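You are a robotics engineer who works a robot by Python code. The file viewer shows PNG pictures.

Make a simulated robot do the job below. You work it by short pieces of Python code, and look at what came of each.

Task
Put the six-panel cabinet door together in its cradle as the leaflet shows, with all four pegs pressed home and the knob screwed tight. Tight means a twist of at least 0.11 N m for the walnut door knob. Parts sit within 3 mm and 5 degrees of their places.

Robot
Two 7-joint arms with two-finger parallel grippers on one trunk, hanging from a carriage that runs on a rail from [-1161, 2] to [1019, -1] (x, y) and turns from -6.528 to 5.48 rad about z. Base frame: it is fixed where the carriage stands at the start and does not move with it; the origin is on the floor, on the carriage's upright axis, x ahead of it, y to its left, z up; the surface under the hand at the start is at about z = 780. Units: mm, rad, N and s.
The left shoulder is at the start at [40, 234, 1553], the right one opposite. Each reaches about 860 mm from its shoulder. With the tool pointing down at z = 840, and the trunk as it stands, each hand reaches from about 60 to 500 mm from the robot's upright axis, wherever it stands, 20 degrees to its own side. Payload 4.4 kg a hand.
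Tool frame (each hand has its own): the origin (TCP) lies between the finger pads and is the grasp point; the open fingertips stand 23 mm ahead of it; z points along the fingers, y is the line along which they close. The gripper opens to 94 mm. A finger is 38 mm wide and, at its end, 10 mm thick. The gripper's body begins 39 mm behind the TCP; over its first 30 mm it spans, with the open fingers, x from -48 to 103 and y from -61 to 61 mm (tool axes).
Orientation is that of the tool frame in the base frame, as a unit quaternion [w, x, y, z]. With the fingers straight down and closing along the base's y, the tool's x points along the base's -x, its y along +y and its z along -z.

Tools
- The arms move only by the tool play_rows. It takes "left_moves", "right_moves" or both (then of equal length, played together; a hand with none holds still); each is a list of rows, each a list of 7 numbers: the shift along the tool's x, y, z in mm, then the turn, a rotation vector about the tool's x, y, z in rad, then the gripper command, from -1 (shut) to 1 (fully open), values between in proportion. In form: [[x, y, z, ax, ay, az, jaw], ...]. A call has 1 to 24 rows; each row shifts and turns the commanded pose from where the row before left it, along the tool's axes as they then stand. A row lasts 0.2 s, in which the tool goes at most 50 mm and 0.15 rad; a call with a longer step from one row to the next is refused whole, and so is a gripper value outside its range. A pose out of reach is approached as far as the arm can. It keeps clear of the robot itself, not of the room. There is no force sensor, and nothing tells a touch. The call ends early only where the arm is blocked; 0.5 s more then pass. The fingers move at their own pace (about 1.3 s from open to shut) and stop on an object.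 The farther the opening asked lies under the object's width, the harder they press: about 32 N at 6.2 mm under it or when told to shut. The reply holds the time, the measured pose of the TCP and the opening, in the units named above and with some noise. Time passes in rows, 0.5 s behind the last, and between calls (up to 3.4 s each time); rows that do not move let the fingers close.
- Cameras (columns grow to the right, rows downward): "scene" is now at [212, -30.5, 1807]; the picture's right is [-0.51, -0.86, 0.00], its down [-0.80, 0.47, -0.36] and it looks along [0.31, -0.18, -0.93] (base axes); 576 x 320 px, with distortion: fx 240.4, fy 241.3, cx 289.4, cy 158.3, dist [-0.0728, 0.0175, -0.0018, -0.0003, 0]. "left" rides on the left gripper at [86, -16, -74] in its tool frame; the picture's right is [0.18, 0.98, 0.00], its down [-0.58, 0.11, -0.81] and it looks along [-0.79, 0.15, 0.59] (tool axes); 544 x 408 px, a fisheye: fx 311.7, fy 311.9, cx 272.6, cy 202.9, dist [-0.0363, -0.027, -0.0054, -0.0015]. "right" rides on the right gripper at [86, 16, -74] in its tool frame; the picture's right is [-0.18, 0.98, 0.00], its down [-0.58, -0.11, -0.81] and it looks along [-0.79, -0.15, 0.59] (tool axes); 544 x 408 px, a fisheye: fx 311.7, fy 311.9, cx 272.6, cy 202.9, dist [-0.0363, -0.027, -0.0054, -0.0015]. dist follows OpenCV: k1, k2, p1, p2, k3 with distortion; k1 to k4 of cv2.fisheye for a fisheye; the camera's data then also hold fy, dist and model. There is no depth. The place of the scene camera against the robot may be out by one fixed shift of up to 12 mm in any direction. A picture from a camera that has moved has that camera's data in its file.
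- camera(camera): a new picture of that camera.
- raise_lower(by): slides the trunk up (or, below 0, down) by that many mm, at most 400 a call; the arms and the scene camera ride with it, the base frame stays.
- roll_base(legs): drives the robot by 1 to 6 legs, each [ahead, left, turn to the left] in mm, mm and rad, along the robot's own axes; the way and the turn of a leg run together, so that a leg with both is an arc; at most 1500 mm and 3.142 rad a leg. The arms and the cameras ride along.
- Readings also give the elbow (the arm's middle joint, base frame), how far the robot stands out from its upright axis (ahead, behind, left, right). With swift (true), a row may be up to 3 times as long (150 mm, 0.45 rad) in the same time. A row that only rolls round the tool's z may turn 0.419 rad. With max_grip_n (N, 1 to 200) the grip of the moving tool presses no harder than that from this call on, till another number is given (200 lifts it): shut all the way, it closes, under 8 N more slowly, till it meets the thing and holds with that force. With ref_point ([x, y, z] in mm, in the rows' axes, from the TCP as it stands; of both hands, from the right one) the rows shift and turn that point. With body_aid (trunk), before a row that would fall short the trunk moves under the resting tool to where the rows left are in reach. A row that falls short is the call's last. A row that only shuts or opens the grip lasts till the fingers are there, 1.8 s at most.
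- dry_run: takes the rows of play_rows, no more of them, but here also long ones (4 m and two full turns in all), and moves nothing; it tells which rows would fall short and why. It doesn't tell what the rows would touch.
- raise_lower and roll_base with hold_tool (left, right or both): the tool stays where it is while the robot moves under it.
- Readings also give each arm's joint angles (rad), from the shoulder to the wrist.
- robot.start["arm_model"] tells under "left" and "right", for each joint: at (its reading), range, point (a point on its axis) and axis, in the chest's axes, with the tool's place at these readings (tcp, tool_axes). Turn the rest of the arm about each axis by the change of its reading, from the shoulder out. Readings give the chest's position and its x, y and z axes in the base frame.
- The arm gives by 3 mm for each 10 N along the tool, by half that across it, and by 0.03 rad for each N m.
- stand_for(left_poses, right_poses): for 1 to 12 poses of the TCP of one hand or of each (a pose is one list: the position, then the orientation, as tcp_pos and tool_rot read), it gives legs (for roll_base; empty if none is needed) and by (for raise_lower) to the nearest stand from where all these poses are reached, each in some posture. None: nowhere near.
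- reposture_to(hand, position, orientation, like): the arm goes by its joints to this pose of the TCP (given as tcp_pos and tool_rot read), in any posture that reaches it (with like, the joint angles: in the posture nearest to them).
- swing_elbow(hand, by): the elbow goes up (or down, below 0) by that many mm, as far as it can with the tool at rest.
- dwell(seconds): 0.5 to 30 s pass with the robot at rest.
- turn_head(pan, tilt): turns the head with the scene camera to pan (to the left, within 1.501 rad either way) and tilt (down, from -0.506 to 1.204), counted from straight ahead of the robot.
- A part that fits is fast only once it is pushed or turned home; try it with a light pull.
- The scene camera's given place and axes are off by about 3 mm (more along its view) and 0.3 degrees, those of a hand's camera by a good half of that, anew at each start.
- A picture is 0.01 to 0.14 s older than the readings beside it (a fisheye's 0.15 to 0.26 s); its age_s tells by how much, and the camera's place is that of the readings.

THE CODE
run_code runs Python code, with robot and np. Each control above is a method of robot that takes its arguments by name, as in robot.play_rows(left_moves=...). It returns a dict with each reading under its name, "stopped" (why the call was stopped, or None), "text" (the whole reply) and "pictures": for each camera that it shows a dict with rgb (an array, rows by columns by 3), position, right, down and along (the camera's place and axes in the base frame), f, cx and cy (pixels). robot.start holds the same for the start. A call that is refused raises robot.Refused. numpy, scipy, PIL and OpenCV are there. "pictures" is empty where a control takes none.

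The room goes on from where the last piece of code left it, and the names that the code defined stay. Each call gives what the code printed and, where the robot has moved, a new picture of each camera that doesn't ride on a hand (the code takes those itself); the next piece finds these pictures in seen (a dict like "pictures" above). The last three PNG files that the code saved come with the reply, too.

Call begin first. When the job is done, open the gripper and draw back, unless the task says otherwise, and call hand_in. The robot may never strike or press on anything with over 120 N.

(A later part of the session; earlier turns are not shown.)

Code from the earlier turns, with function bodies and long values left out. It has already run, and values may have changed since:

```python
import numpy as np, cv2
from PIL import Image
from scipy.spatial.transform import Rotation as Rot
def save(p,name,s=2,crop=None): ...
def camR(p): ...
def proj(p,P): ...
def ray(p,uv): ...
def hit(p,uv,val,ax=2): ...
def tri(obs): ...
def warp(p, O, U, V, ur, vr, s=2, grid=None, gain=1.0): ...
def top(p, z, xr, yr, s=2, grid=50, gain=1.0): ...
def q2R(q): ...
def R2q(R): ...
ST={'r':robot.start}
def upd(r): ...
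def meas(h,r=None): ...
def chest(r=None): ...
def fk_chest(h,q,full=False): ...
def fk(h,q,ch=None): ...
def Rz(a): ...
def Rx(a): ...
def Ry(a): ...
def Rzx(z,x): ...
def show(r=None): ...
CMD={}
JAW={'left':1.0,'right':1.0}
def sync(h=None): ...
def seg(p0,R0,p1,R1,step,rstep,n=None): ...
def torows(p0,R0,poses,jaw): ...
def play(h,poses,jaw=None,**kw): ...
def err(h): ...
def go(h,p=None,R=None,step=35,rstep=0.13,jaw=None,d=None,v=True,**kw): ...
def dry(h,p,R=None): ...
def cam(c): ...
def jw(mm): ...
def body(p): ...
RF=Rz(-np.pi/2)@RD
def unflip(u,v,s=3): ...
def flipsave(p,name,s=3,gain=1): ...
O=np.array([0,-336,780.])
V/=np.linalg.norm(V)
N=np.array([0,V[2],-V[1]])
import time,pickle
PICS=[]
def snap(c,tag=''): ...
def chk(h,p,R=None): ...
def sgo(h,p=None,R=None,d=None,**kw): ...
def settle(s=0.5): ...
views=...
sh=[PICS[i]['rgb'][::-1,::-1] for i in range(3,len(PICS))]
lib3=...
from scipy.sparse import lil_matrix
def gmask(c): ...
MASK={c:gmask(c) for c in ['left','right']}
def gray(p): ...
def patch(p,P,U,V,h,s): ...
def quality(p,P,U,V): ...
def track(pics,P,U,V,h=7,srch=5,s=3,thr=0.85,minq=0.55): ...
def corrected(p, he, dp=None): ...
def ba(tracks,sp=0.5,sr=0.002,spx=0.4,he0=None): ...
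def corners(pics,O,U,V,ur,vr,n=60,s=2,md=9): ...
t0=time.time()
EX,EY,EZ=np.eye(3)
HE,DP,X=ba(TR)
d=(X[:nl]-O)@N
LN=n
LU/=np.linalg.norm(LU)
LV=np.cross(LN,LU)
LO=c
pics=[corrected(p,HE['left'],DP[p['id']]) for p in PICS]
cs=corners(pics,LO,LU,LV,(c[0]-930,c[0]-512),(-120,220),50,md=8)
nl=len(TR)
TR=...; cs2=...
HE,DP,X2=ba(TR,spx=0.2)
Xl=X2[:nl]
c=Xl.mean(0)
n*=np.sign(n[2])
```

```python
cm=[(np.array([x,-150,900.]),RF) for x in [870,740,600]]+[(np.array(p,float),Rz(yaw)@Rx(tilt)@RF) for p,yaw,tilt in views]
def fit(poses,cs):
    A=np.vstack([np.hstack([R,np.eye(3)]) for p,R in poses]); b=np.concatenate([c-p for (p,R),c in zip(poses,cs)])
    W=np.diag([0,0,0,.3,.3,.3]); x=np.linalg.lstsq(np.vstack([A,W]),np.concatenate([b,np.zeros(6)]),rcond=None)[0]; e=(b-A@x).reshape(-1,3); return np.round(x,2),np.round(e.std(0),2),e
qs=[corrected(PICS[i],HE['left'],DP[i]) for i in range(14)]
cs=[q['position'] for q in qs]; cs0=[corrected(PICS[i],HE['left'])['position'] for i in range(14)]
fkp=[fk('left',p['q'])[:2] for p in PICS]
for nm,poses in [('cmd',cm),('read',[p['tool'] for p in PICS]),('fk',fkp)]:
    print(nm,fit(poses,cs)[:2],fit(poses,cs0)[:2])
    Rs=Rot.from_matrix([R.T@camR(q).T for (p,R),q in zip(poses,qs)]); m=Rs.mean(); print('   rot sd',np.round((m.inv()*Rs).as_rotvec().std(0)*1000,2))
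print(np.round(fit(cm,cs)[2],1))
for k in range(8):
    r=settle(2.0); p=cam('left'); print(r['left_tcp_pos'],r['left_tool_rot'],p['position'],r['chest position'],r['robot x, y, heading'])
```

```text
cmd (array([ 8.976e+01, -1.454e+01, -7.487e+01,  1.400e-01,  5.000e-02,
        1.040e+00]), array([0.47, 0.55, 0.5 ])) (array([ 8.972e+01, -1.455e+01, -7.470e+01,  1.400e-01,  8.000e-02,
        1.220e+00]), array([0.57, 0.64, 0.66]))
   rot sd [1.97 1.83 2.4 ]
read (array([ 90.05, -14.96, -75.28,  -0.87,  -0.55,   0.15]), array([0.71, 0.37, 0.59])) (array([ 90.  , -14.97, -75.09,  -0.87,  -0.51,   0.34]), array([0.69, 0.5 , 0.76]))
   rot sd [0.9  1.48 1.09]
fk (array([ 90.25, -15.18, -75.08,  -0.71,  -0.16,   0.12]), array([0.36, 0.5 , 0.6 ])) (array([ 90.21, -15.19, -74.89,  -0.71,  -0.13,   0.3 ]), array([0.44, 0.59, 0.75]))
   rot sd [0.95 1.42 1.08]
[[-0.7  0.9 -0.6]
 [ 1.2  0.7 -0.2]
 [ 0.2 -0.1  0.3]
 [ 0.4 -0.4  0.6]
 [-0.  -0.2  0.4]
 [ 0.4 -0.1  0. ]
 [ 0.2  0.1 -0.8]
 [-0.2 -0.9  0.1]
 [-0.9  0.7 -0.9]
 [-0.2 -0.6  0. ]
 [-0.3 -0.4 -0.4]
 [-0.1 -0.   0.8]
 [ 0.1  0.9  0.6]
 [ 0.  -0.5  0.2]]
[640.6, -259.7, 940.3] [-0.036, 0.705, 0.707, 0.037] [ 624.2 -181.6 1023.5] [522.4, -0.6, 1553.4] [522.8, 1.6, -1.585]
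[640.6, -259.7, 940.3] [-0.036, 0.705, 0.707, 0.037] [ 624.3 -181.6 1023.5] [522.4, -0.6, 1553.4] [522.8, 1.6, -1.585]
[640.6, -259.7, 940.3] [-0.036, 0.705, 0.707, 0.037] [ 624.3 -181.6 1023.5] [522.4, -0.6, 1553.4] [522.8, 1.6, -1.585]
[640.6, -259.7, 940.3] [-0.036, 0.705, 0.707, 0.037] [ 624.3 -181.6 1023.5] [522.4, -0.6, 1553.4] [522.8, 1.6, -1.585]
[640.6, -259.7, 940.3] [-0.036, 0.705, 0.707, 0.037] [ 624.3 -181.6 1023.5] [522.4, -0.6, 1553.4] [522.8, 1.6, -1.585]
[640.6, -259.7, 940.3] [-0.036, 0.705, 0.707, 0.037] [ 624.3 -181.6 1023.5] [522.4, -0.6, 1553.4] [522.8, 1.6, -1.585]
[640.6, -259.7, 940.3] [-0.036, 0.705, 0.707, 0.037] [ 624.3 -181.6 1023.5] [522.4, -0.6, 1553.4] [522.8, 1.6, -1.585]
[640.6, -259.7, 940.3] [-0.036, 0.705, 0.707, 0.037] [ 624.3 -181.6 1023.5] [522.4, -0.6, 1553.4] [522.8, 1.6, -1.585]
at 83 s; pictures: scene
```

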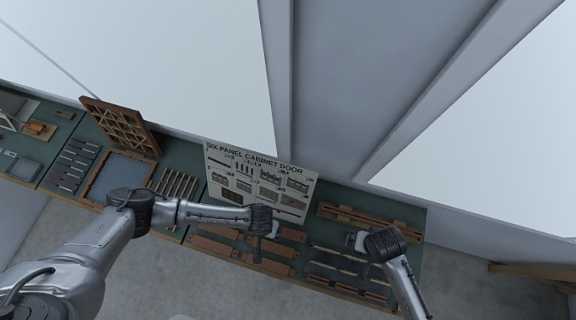

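```python
def off_dirs(): pass
# top views of the rails with the calibrated camera
qs=[corrected(PICS[i],HE['left'],DP[i]) for i in range(14)]
def mosaic(ps,O,U,V,ur,vr,s=3,grid=20,gain=1.3,pw=6):
    us=np.linspace(ur[0],ur[1],int(abs(ur[1]-ur[0])*s)+1); vs=np.linspace(vr[0],vr[1],int(abs(vr[1]-vr[0])*s)+1); uu,vv=np.meshgrid(us,vs)
    P=np.array(O,float)+uu[...,None]*np.array(U,float)+vv[...,None]*np.array(V,float); acc=np.zeros(uu.shape+(3,)); W=np.zeros(uu.shape)+1e-30; n=np.cross(U,V)
    for p in ps:
        uv=proj(p,P).astype(np.float32); m=cv2.remap(MASK[p['cam']],uv[...,0],uv[...,1],cv2.INTER_NEAREST)>0
        d=p['position']-P; L=np.linalg.norm(d,axis=-1); w=(np.abs(d@n)/L*200/L)**pw*m
        acc+=w[...,None]*cv2.remap(p['rgb'],uv[...,0],uv[...,1],cv2.INTER_CUBIC); W+=w
    im=np.clip(acc/W[...,None]*gain,0,255).astype(np.uint8)
    return addgrid(im,ur,vr,s,grid)
def addgrid(im,ur,vr,s,grid,al=0.2):
    if not grid: return im
    ov=im.copy()
    gu=np.arange(np.ceil(min(ur)/grid)*grid,max(ur)+.01,grid); gv=np.arange(np.ceil(min(vr)/grid)*grid,max(vr)+.01,grid)
    for g in gu: c=int(round(abs(g-ur[0])*s)); cv2.line(ov,(c,0),(c,im.shape[0]),(0,255,255),1)
    for g in gv: c=int(round(abs(g-vr[0])*s)); cv2.line(ov,(0,c),(im.shape[1],c),(0,255,255),1)
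    im=cv2.addWeighted(ov,al,im,1-al,0)
    for g in gu: c=int(round(abs(g-ur[0])*s)); cv2.putText(im,'%g'%g,(c+2,12),0,0.42,(255,255,0),1,cv2.LINE_AA)
    for g in gv: c=int(round(abs(g-vr[0])*s)); cv2.putText(im,'%g'%g,(2,c-2),0,0.42,(255,255,0),1,cv2.LINE_AA)
    return im
a=mosaic(qs,[0,0,802],EX,EY,(470,970),(-110,-320),3.5); b=mosaic(qs,[0,0,794],EX,EY,(470,970),(-110,-250),3.5)
Image.fromarray(np.vstack([a,b])).save('m.png')
sgo('left',[700,-260,1020],RF)
r=upd(robot.roll_base(legs=[[0,-257,0.012]])); sync(); show()
r=upd(robot.turn_head(pan=0.0,tilt=1.2))
for c in ['left','right']: flipsave(snap(c,'over'),c+'.png',2.5,1.3)
```

```text
left cmd [ 700. -260. 1020.] err [ 1.3 -0.1  0.6] [-0.    -0.003  0.004] open 94.0
left [451.3, -258.0, 1019.6] [0.001, 0.7, 0.714, 0.002] open 94.0 q [0.454, 0.777, -1.471, 1.997, 0.543, -1.306, 1.342] elb [742.0, -170.6, 1296.2]
right [68.4, -302.9, 1041.0] [0.0, 0.705, 0.709, -0.002] open 94.3 q [-0.093, 0.471, -0.548, 1.977, 0.34, -1.632, 0.653] elb [-120.4, -37.1, 1213.5]
base [269.1, 2.0, -1.568] chest [268.5, -0.5, 1553.6] out [355.0, 94.0, 544.0, 468.0] t 85.9 stopped None
at 87 s; pictures: scene, m.png, left.png, right.png
```

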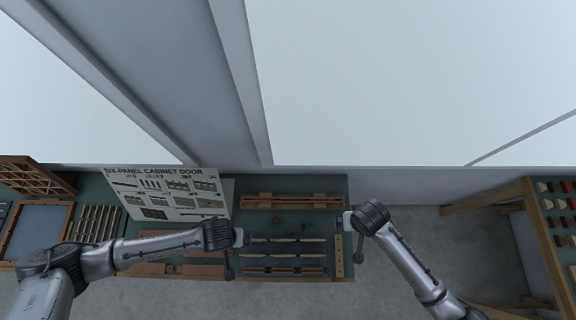

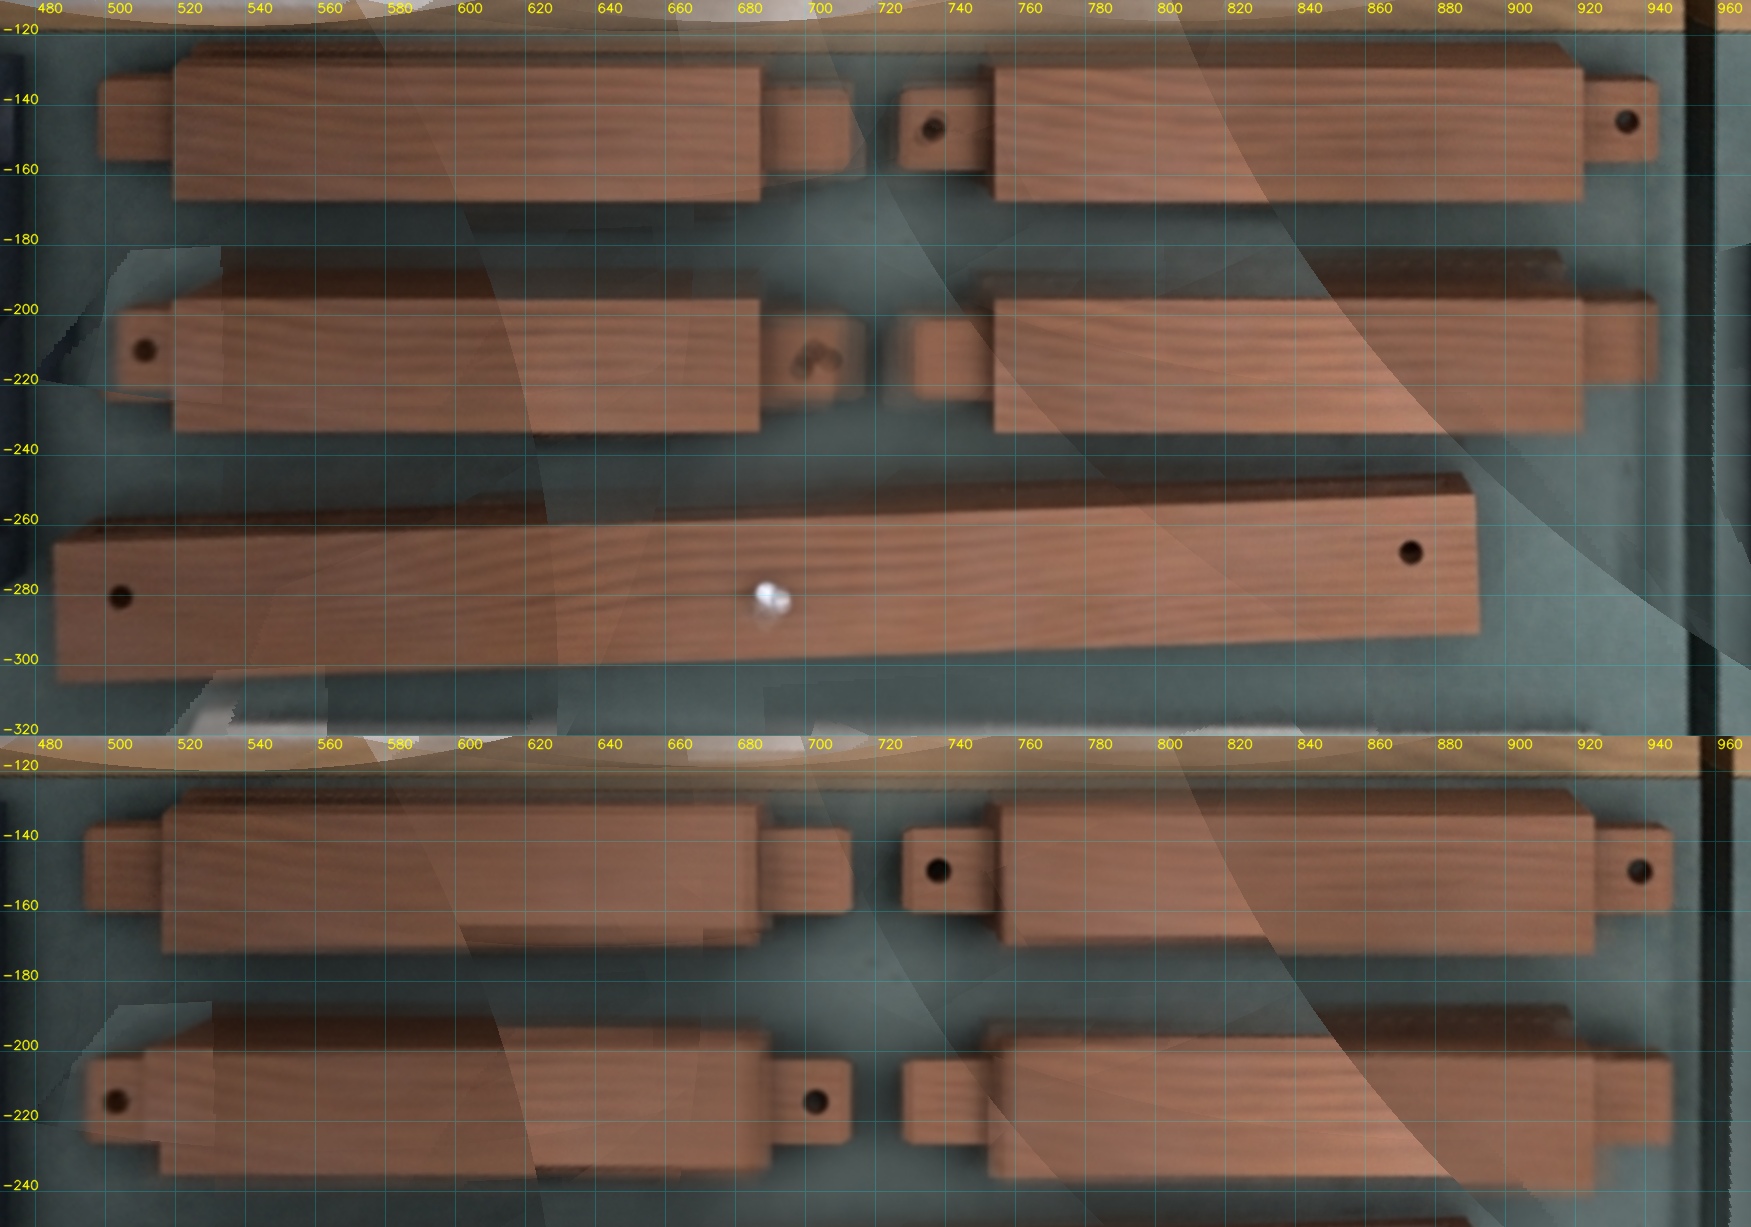

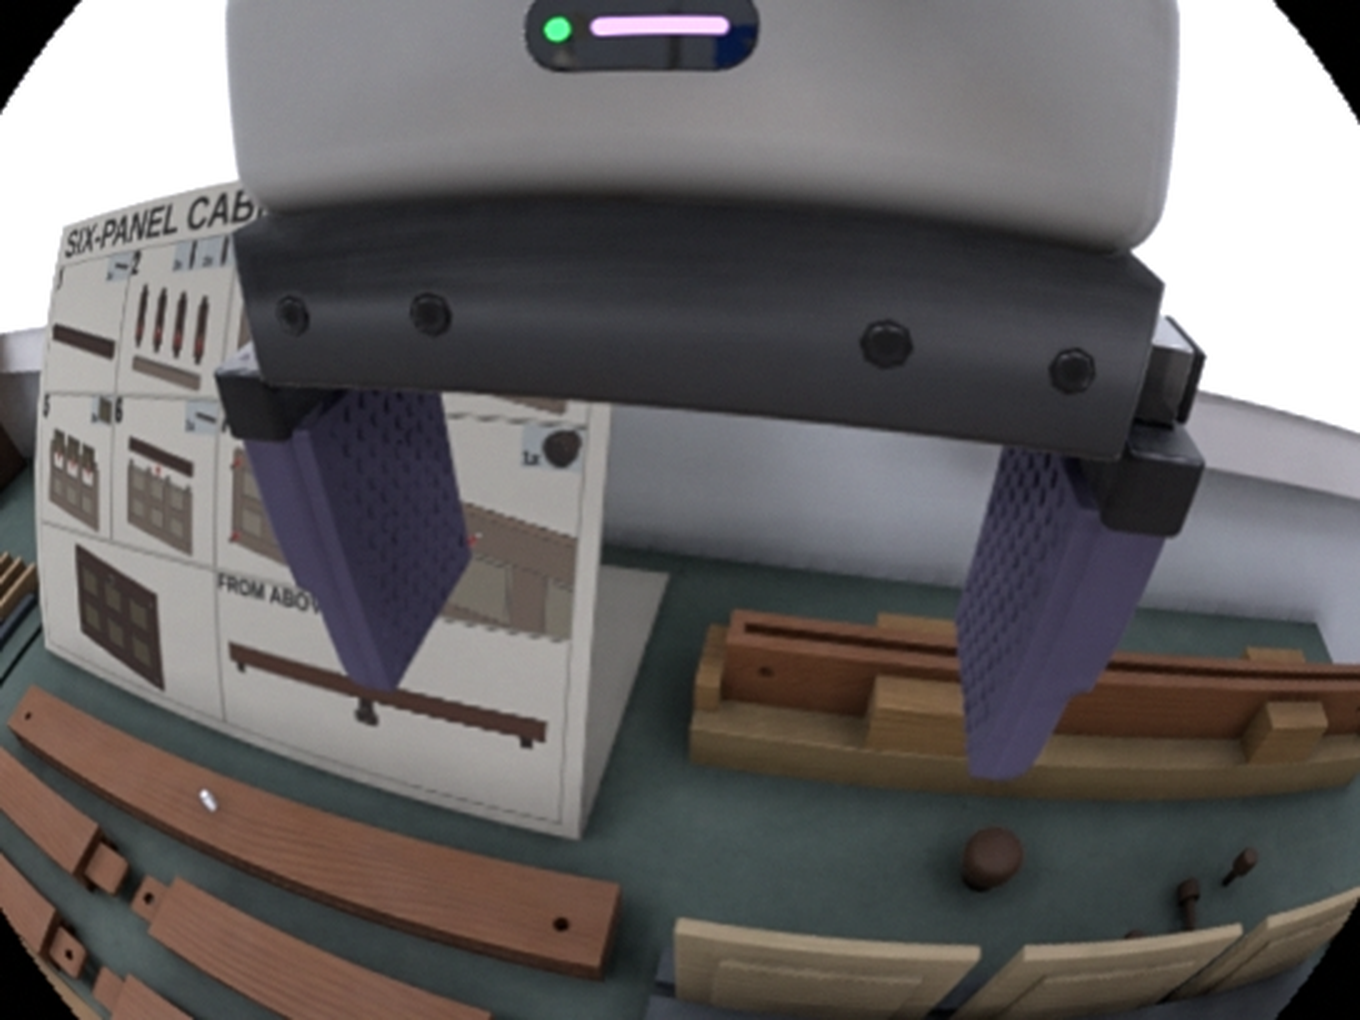

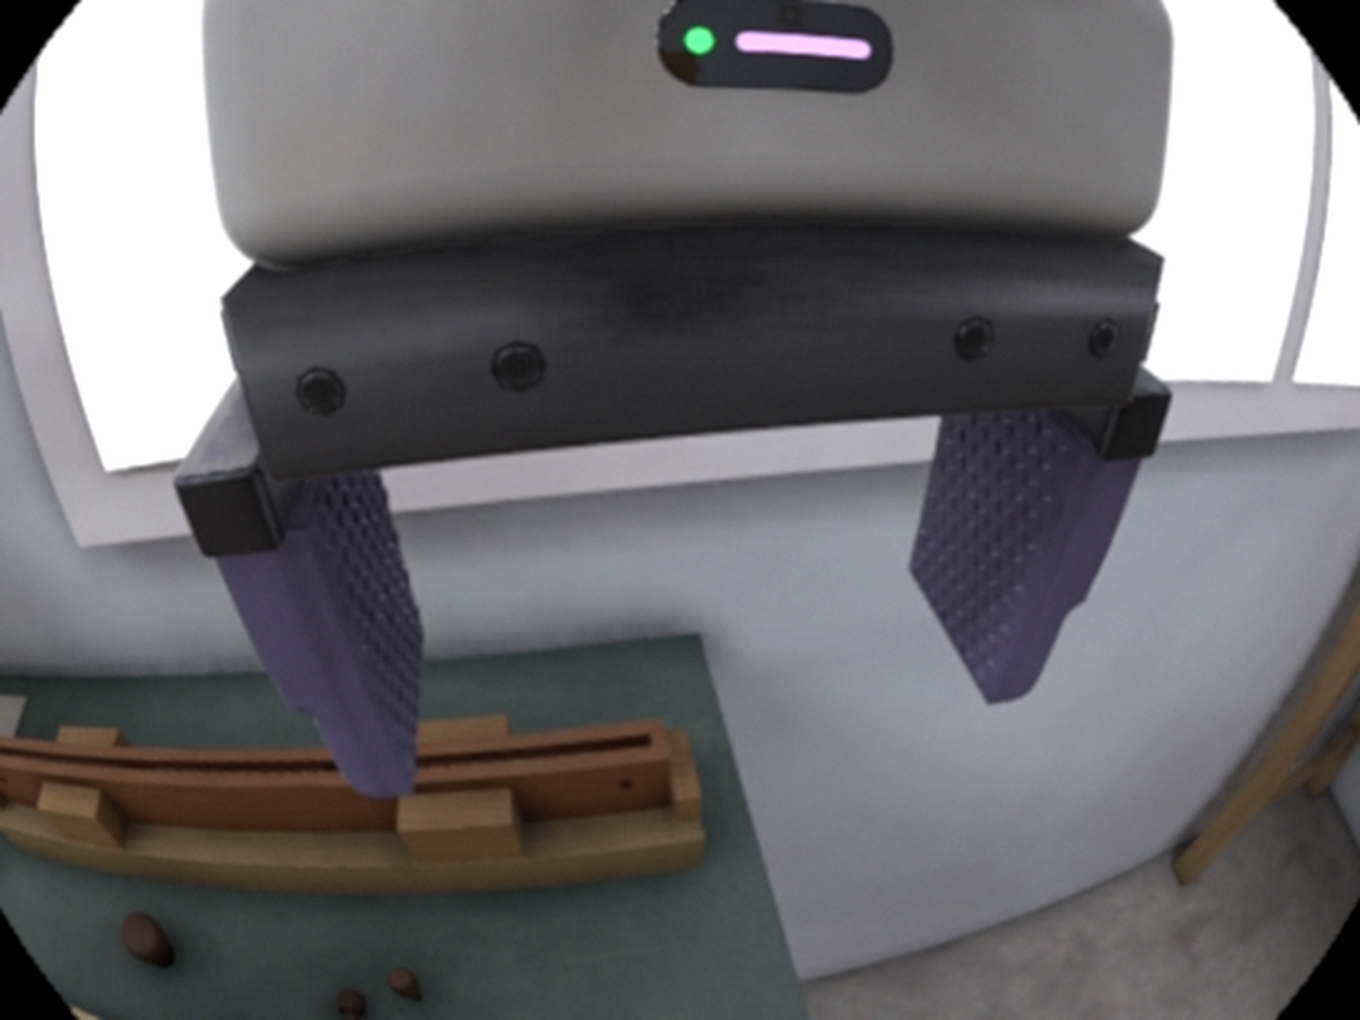

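```python
def sheet(ps,name,cols=3,gain=1.3,s=1):
    sh=[np.clip(p['rgb'][::-1,::-1]*float(gain),0,255).astype(np.uint8).copy() for p in ps]
    for a,p in zip(sh,ps): cv2.putText(a,str(p['id']),(250,60),0,0.8,(255,255,0),2)
    while len(sh)%cols: sh.append(sh[0]*0)
    save(np.vstack([np.hstack(sh[i:i+cols]) for i in range(0,len(sh),cols)]),name,s)
def tour(h,views,tag):
    out=[]
    for p,yaw,tilt in views:
        R=Rz(yaw)@Rx(tilt)@RF
        try:
            sgo(h,p,R); settle(); q=snap(h,tag); q['cmd']=CMD[h]; out.append(q); print('  ',q['id'],ST['r'][h+'_joint angles'],ST['r'][h+'_elbow'])
        except RuntimeError as e:
            print(p,yaw,tilt,e)
            if 'stopped' in str(e): raise
    return out
go('left',[450,-258,1080],RF); go('right',[0,-300,1080],RF)
r=upd(robot.raise_lower(by=-80)); sync(); show()
SL=tour('left',[([400,-400,930],0,0.25),([400,-330,920],0,0),([300,-380,930],0,0.25),([380,-400,930],-0.9,0.2),([330,-330,930],-1.4,0.2),([380,-220,950],0,0.15),([300,-200,950],0,0),([400,-180,950],-1.3,0.1)],'sv')
sgo('left',[520,-220,1000],RF)
sheet(SL,'sl.png')
```

```text
left cmd [ 450. -258. 1080.] err [-0.3  0.5  0. ] [ 0.    -0.003 -0.003] open 94.0
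right cmd [   0. -300. 1080.] err [ 1.5  0.7 -0.1] [-0.004  0.001 -0.003] open 94.3
left [449.9, -259.0, 1001.8] [0.001, 0.708, 0.706, 0.001] open 94.0 q [0.508, 0.829, -1.445, 2.176, 0.606, -1.435, 1.363] elb [755.4, -172.7, 1234.7]
right [-0.8, -300.2, 1000.2] [0.001, 0.708, 0.706, -0.002] open 94.3 q [-0.152, 0.625, -0.405, 2.098, 0.489, -1.656, 0.618] elb [-174.7, -26.7, 1162.9]
base [268.3, -1.7, -1.562] chest [266.6, -2.0, 1473.0] out [352.0, 94.0, 559.0, 524.0] t 92.1 stopped None
left cmd [ 400. -400.  930.] err [-0.2  2.2 -0.9] [0.002 0.003 0.002] open 94.0
   16 [0.677, 0.476, -1.375, 1.461, 1.016, -1.395, 0.97] [648.4, -261.9, 1204.6]
left cmd [ 400. -330.  920.] err [-0.5  0.8 -0.3] [0.003 0.    0.003] open 94.0
   17 [0.541, 0.586, -1.44, 1.752, 0.639, -1.3, 1.239] [682.7, -213.1, 1195.0]
left cmd [ 300. -380.  930.] err [-0.7  0.1 -0.5] [ 0.002  0.006 -0.001] open 94.0
   18 [0.658, 0.272, -1.386, 1.393, 0.946, -1.443, 1.094] [574.1, -266.7, 1185.0]
left cmd [ 380. -400.  930.] err [ 0.9  1.4 -0.2] [-0.002  0.006 -0.003] open 94.0
   19 [0.798, 0.414, -1.6, 1.482, 0.922, -1.391, 0.293] [625.3, -293.9, 1225.2]
left cmd [ 330. -330.  930.] err [ 0.4  0.9 -0.4] [-0.003  0.005 -0.002] open 94.0
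   20 [0.808, 0.335, -1.784, 1.637, 0.796, -1.428, 0.117] [597.5, -296.2, 1219.5]
left cmd [ 380. -220.  950.] err [0.2 1.4 0.4] [0.    0.003 0.003] open 94.0
   21 [0.419, 0.613, -1.463, 1.995, 0.634, -1.466, 1.381] [690.4, -171.7, 1179.9]
left cmd [ 300. -200.  950.] err [1.3 2.5 0.8] [-0.003  0.006 -0.   ] open 94.0
   22 [0.367, 0.417, -1.52, 1.965, 0.386, -1.557, 1.515] [628.0, -168.0, 1145.2]
left cmd [ 400. -180.  950.] err [ 0.5  2.4 -0.6] [-0.002  0.005 -0.004] open 94.0
   23 [0.696, 0.599, -1.955, 2.094, 0.506, -1.414, 0.487] [688.4, -235.0, 1216.8]
left cmd [ 520. -220. 1000.] err [-1.2  1.3 -0.4] [ 0.     0.    -0.001] open 94.0
at 112 s; pictures: scene, sl.png
```

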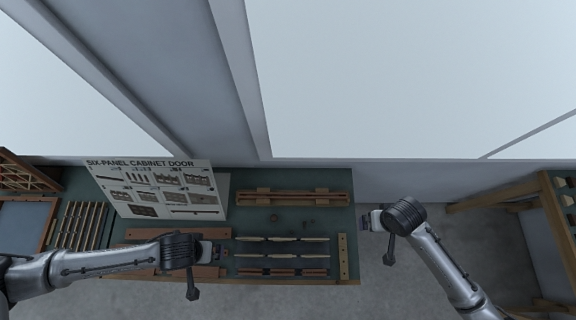

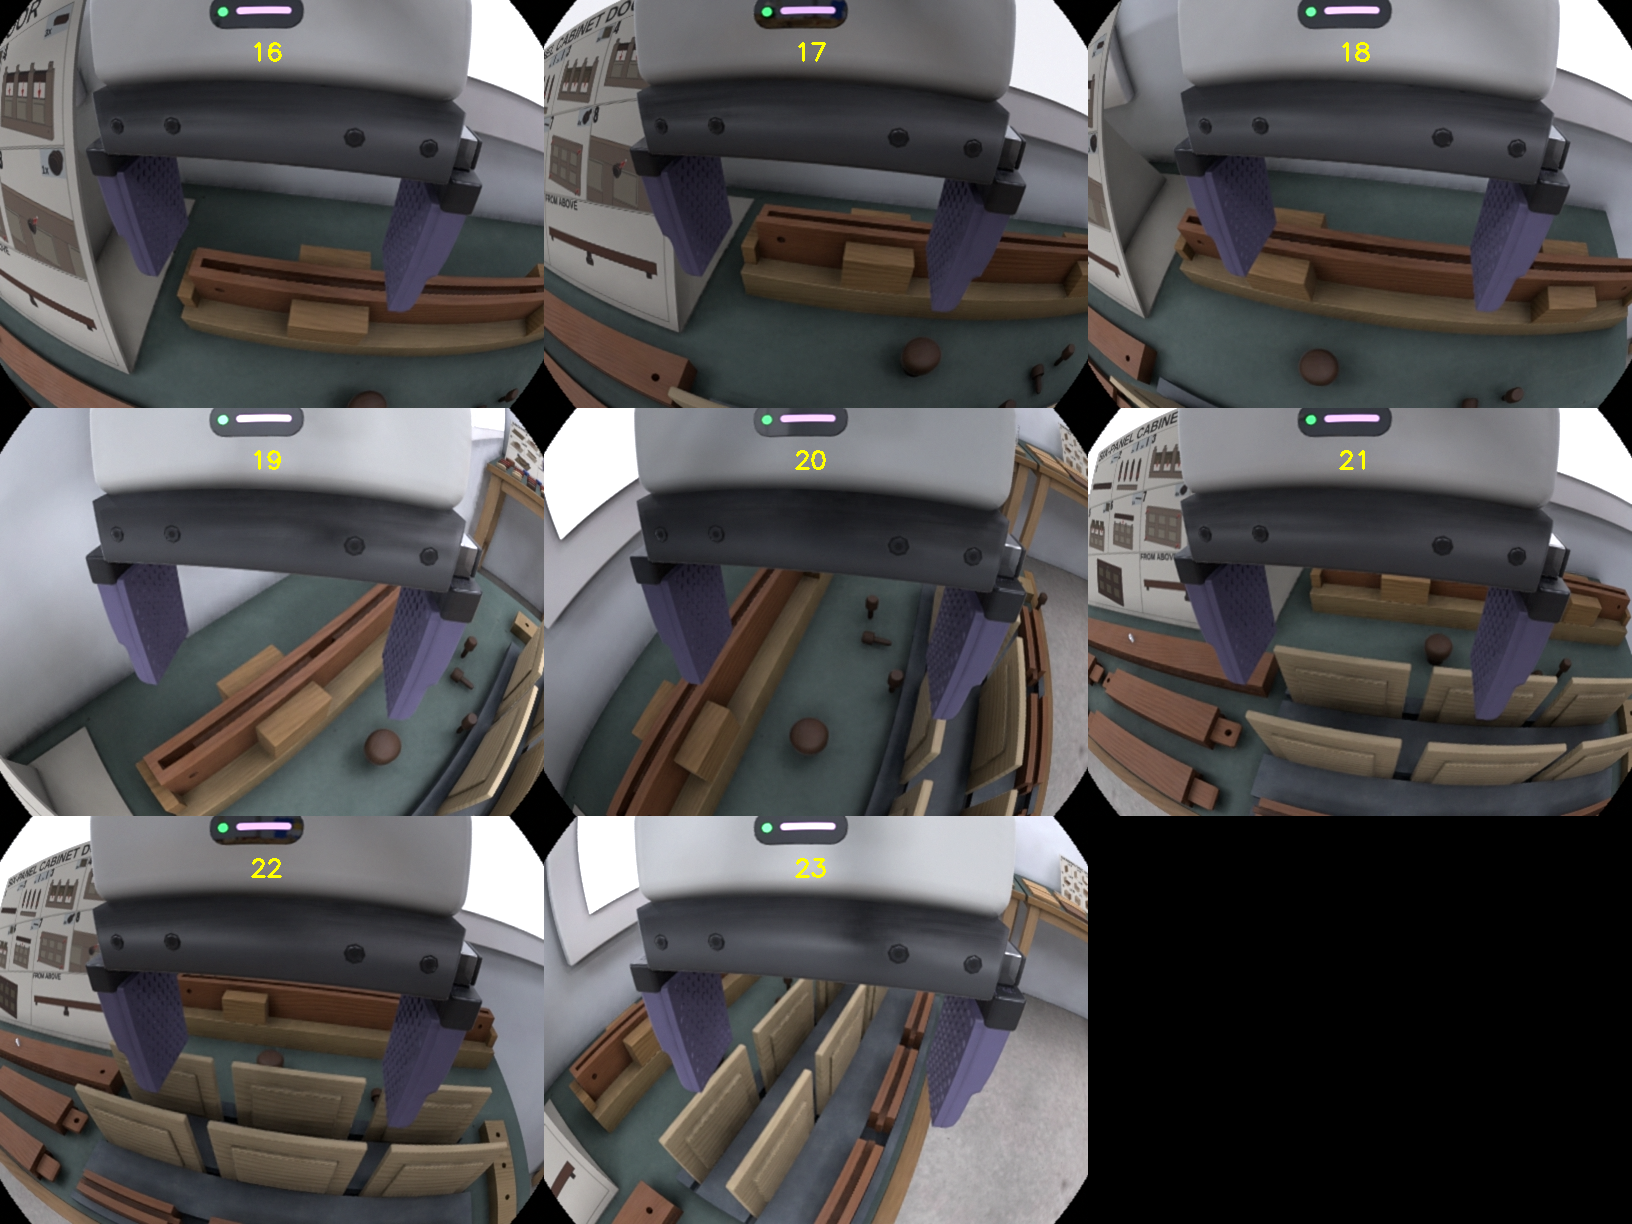

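```python
SR=tour('right',[([110,-400,930],0,0.25),([110,-330,920],0,0),([230,-380,930],0,0.25),([330,-330,930],0,0.0),([130,-400,930],0.9,0.2),([170,-340,930],1.5,0.2),([330,-360,940],1.3,0.1),([200,-380,940],-0.7,0.1),([150,-220,950],0,0.15),([100,-130,920],0,0.1),([120,-180,950],1.3,0.1),([380,-260,960],1.0,-0.1)],'sv')
sgo('right',[60,-250,1000],RF)
sheet(SR,'sr.png')
```

```text
right cmd [ 110. -400.  930.] err [ 2.9 -0.1 -0.1] [ 0.01  -0.002  0.005] open 94.3
   24 [0.246, 0.264, -0.595, 1.477, 0.489, -1.759, 0.552] [-46.8, -160.1, 1125.5]
right cmd [ 110. -330.  920.] err [ 0.6 -0.4  0.3] [ 0.001 -0.001  0.003] open 94.3
   25 [0.002, 0.365, -0.634, 1.772, 0.297, -1.553, 0.661] [-80.8, -67.4, 1117.5]
right cmd [ 230. -380.  930.] err [ 0.7  2.1 -1.5] [0.005 0.002 0.005] open 94.3
   26 [0.255, 0.049, -0.686, 1.405, 0.354, -1.77, 0.681] [34.1, -159.4, 1116.8]
right cmd [ 330. -330.  930.] err [ 0.9  1.1 -1.7] [ 0.001 -0.004  0.003] open 94.3
   27 [0.154, -0.066, -0.866, 1.464, 0.077, -1.616, 0.873] [80.3, -118.4, 1109.4]
right cmd [ 130. -400.  930.] err [0.7 0.2 0.6] [0.007 0.001 0.003] open 94.3
   28 [0.379, 0.353, -0.939, 1.508, 0.503, -1.681, -0.066] [-71.3, -192.7, 1149.1]
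right cmd [ 170. -340.  930.] err [ 1.1  2.5 -0.8] [0.002 0.    0.006] open 94.3
   29 [0.384, 0.386, -1.187, 1.67, 0.428, -1.66, -0.382] [-76.9, -188.4, 1143.0]
right cmd [ 330. -360.  940.] err [ 2.4  2.3 -1.3] [0.001 0.001 0.002] open 94.3
   30 [0.426, 0.003, -1.152, 1.365, 0.37, -1.644, -0.192] [61.0, -207.2, 1137.8]
right cmd [ 200. -380.  940.] err [0.7 0.7 0.1] [ 0.008 -0.007 -0.003] open 94.3
   31 [0.08, 0.005, -0.457, 1.592, 0.141, -1.705, 1.173] [42.7, -101.3, 1100.8]
right cmd [ 150. -220.  950.] err [ 1.9 -0.7  0.9] [ 0.003 -0.     0.003] open 94.3
   32 [-0.175, 0.328, -0.686, 2.0, 0.246, -1.768, 0.771] [-69.9, -4.8, 1111.4]
right cmd [ 100. -130.  920.] err [2.5 0.4 1.2] [ 0.002 -0.003 -0.003] open 94.3
   33 [-0.426, 0.492, -0.684, 2.077, 0.15, -1.513, 0.806] [-127.8, 74.3, 1152.4]
right cmd [ 120. -180.  950.] err [3.  0.8 1.7] [ 0.008 -0.002 -0.003] open 94.3
   34 [-0.01, 0.613, -1.105, 2.108, 0.248, -1.642, -0.115] [-155.9, -55.3, 1151.4]
right cmd [ 380. -260.  960.] err [0.1 0.4 2.1] [ 0.004 -0.001  0.   ] open 94.3
   35 [0.134, -0.038, -1.1, 1.625, 0.094, -1.62, 0.117] [75.8, -106.1, 1106.7]
right cmd [  60. -250. 1000.] err [0.8 1.  0.8] [ 0.003 -0.006 -0.   ] open 94.3
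at 142 s; pictures: scene, sr.png
```

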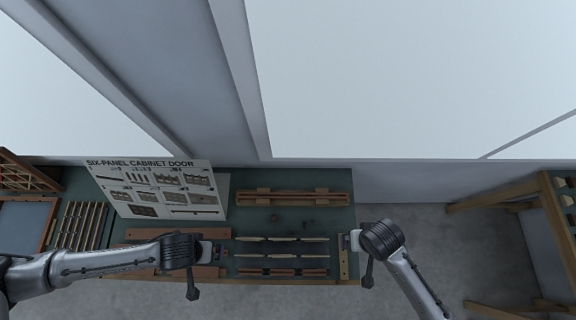

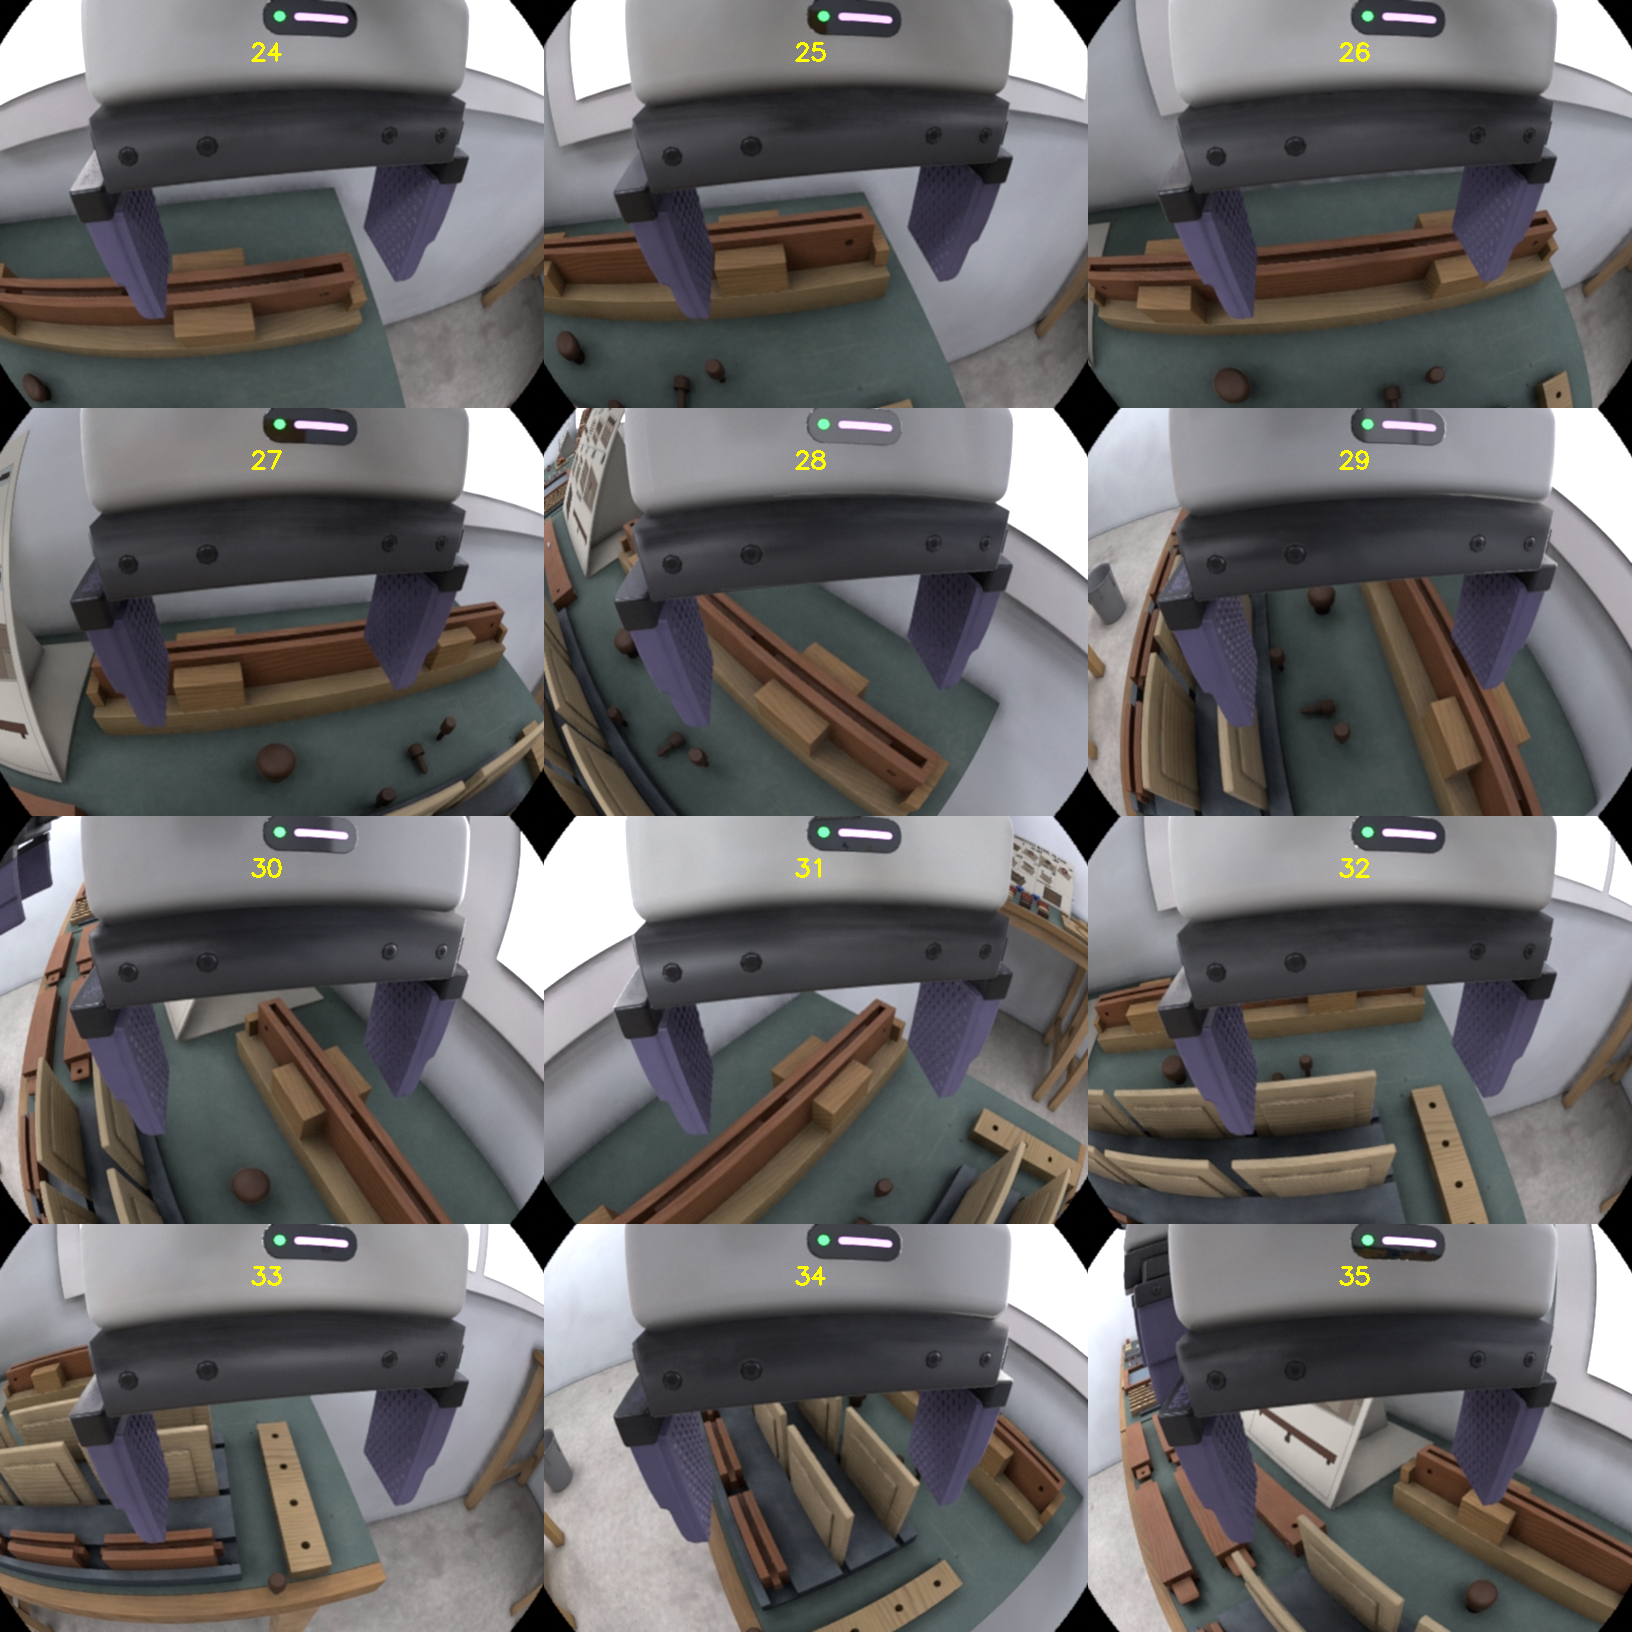

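```python
def sheetpx(i0,u,v,cols=3):
    k=(int(v)//408)*cols+int(u)//544; return i0+k, np.array([543-u%544,407-v%408])
HE['right']=np.zeros(6)
def C(i):
    p=PICS[i] if isinstance(i,(int,np.integer)) else PICS[i['id']]
    if p['cam']=='scene': return p
    return corrected(p,HE[p['cam']],DP.get(p['id']))
def T(i0,*pts,cols=3):
    X,e=tri([(C(i),uv) for i,uv in [sheetpx(i0,*q,cols=cols) for q in pts]]); print(np.round(X,1),e); return X
T(16,(219,289),(781,239),(193,775))
T(16,(199,248),(762,205),(143,763))
T(16,(191,268),(756,221),(166,783))
T(16,(1273,647),(78,1085),(660,1136))
T(16,(1247,712),(727,1189))
T(16,(921,353),(1319,366),(382,746),(809,735))
T(16,(1068,351),(1515,393),(471,641),(872,602))
T(24,(324,294),(850,242),(891,772))
T(24,(275,762),(1232,384),(251,1185))
```

```text
[ 442.2 -405.8  836.7] [[-1.8, -1.5], [0.6, 0.8], [1.3, -0.2]]
[ 461.9 -426.2  850.3] [[1.4, -2.1], [-0.4, -0.1], [1.1, 2.4]]
[ 459.4 -407.5  851.3] [[-1.5, -5.9], [-1.6, 2.0], [5.5, 0.6]]
[ 448.8 -233.6  886. ] [[13.7, -20.4], [-11.5, 36.8], [-27.8, -12.8]]
[ 453.9 -208.9  868.2] [[0.0, -0.2], [0.2, 0.2]]
[ 328.  -341.2  803.8] [[-1.6, -0.2], [0.9, -1.4], [0.9, 0.2], [1.1, -0.2]]
[ 181.7 -330.9  805.5] [[-1.7, 1.4], [0.4, -2.0], [1.4, -1.6], [0.9, 0.6]]
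[  70.6 -407.   830.2] [[-0.2, -0.2], [1.5, 0.2], [-0.9, -1.2]]
[ 327.2 -342.7  794.3] [[1.4, 0.9], [1.5, 1.2], [1.1, -3.2]]
at 142 s; pictures: none, as the robot has not moved
```

```python
def view(i,pl,val,ur,vr,s=4,grid=10,gain=1.6):
    p=C(i) if not isinstance(i,dict) or 'raw' not in i else i
    if pl=='z': im=warp(p,[0,0,val],EX,EY,ur,vr,s,None,gain)
    elif pl=='y': im=warp(p,[0,val,0],EX,EZ,ur,vr,s,None,gain)
    else: im=warp(p,[val,0,0],EY,EZ,ur,vr,s,None,gain)
    return addgrid(im,ur,vr,s,grid)
def stack(ims,name,cols=1):
    H=max(a.shape[0] for a in ims); W=max(a.shape[1] for a in ims)
    ims=[np.pad(a,((0,H-a.shape[0]+3),(0,W-a.shape[1]+3),(0,0))) for a in ims]
    while len(ims)%cols: ims.append(ims[0]*0)
    Image.fromarray(np.vstack([np.hstack(ims[i:i+cols]) for i in range(0,len(ims),cols)])).save(name)
stack([view(i,'z',850,(480,40),(-445,-390),4,10,2) for i in [16,17,18,19,24,26]],'a.png')
stack([view(i,'y',-407,(480,40),(860,790),4,10,2) for i in [16,17,19,25,27]],'b.png')
```

```text
at 142 s; pictures: a.png, b.png
```

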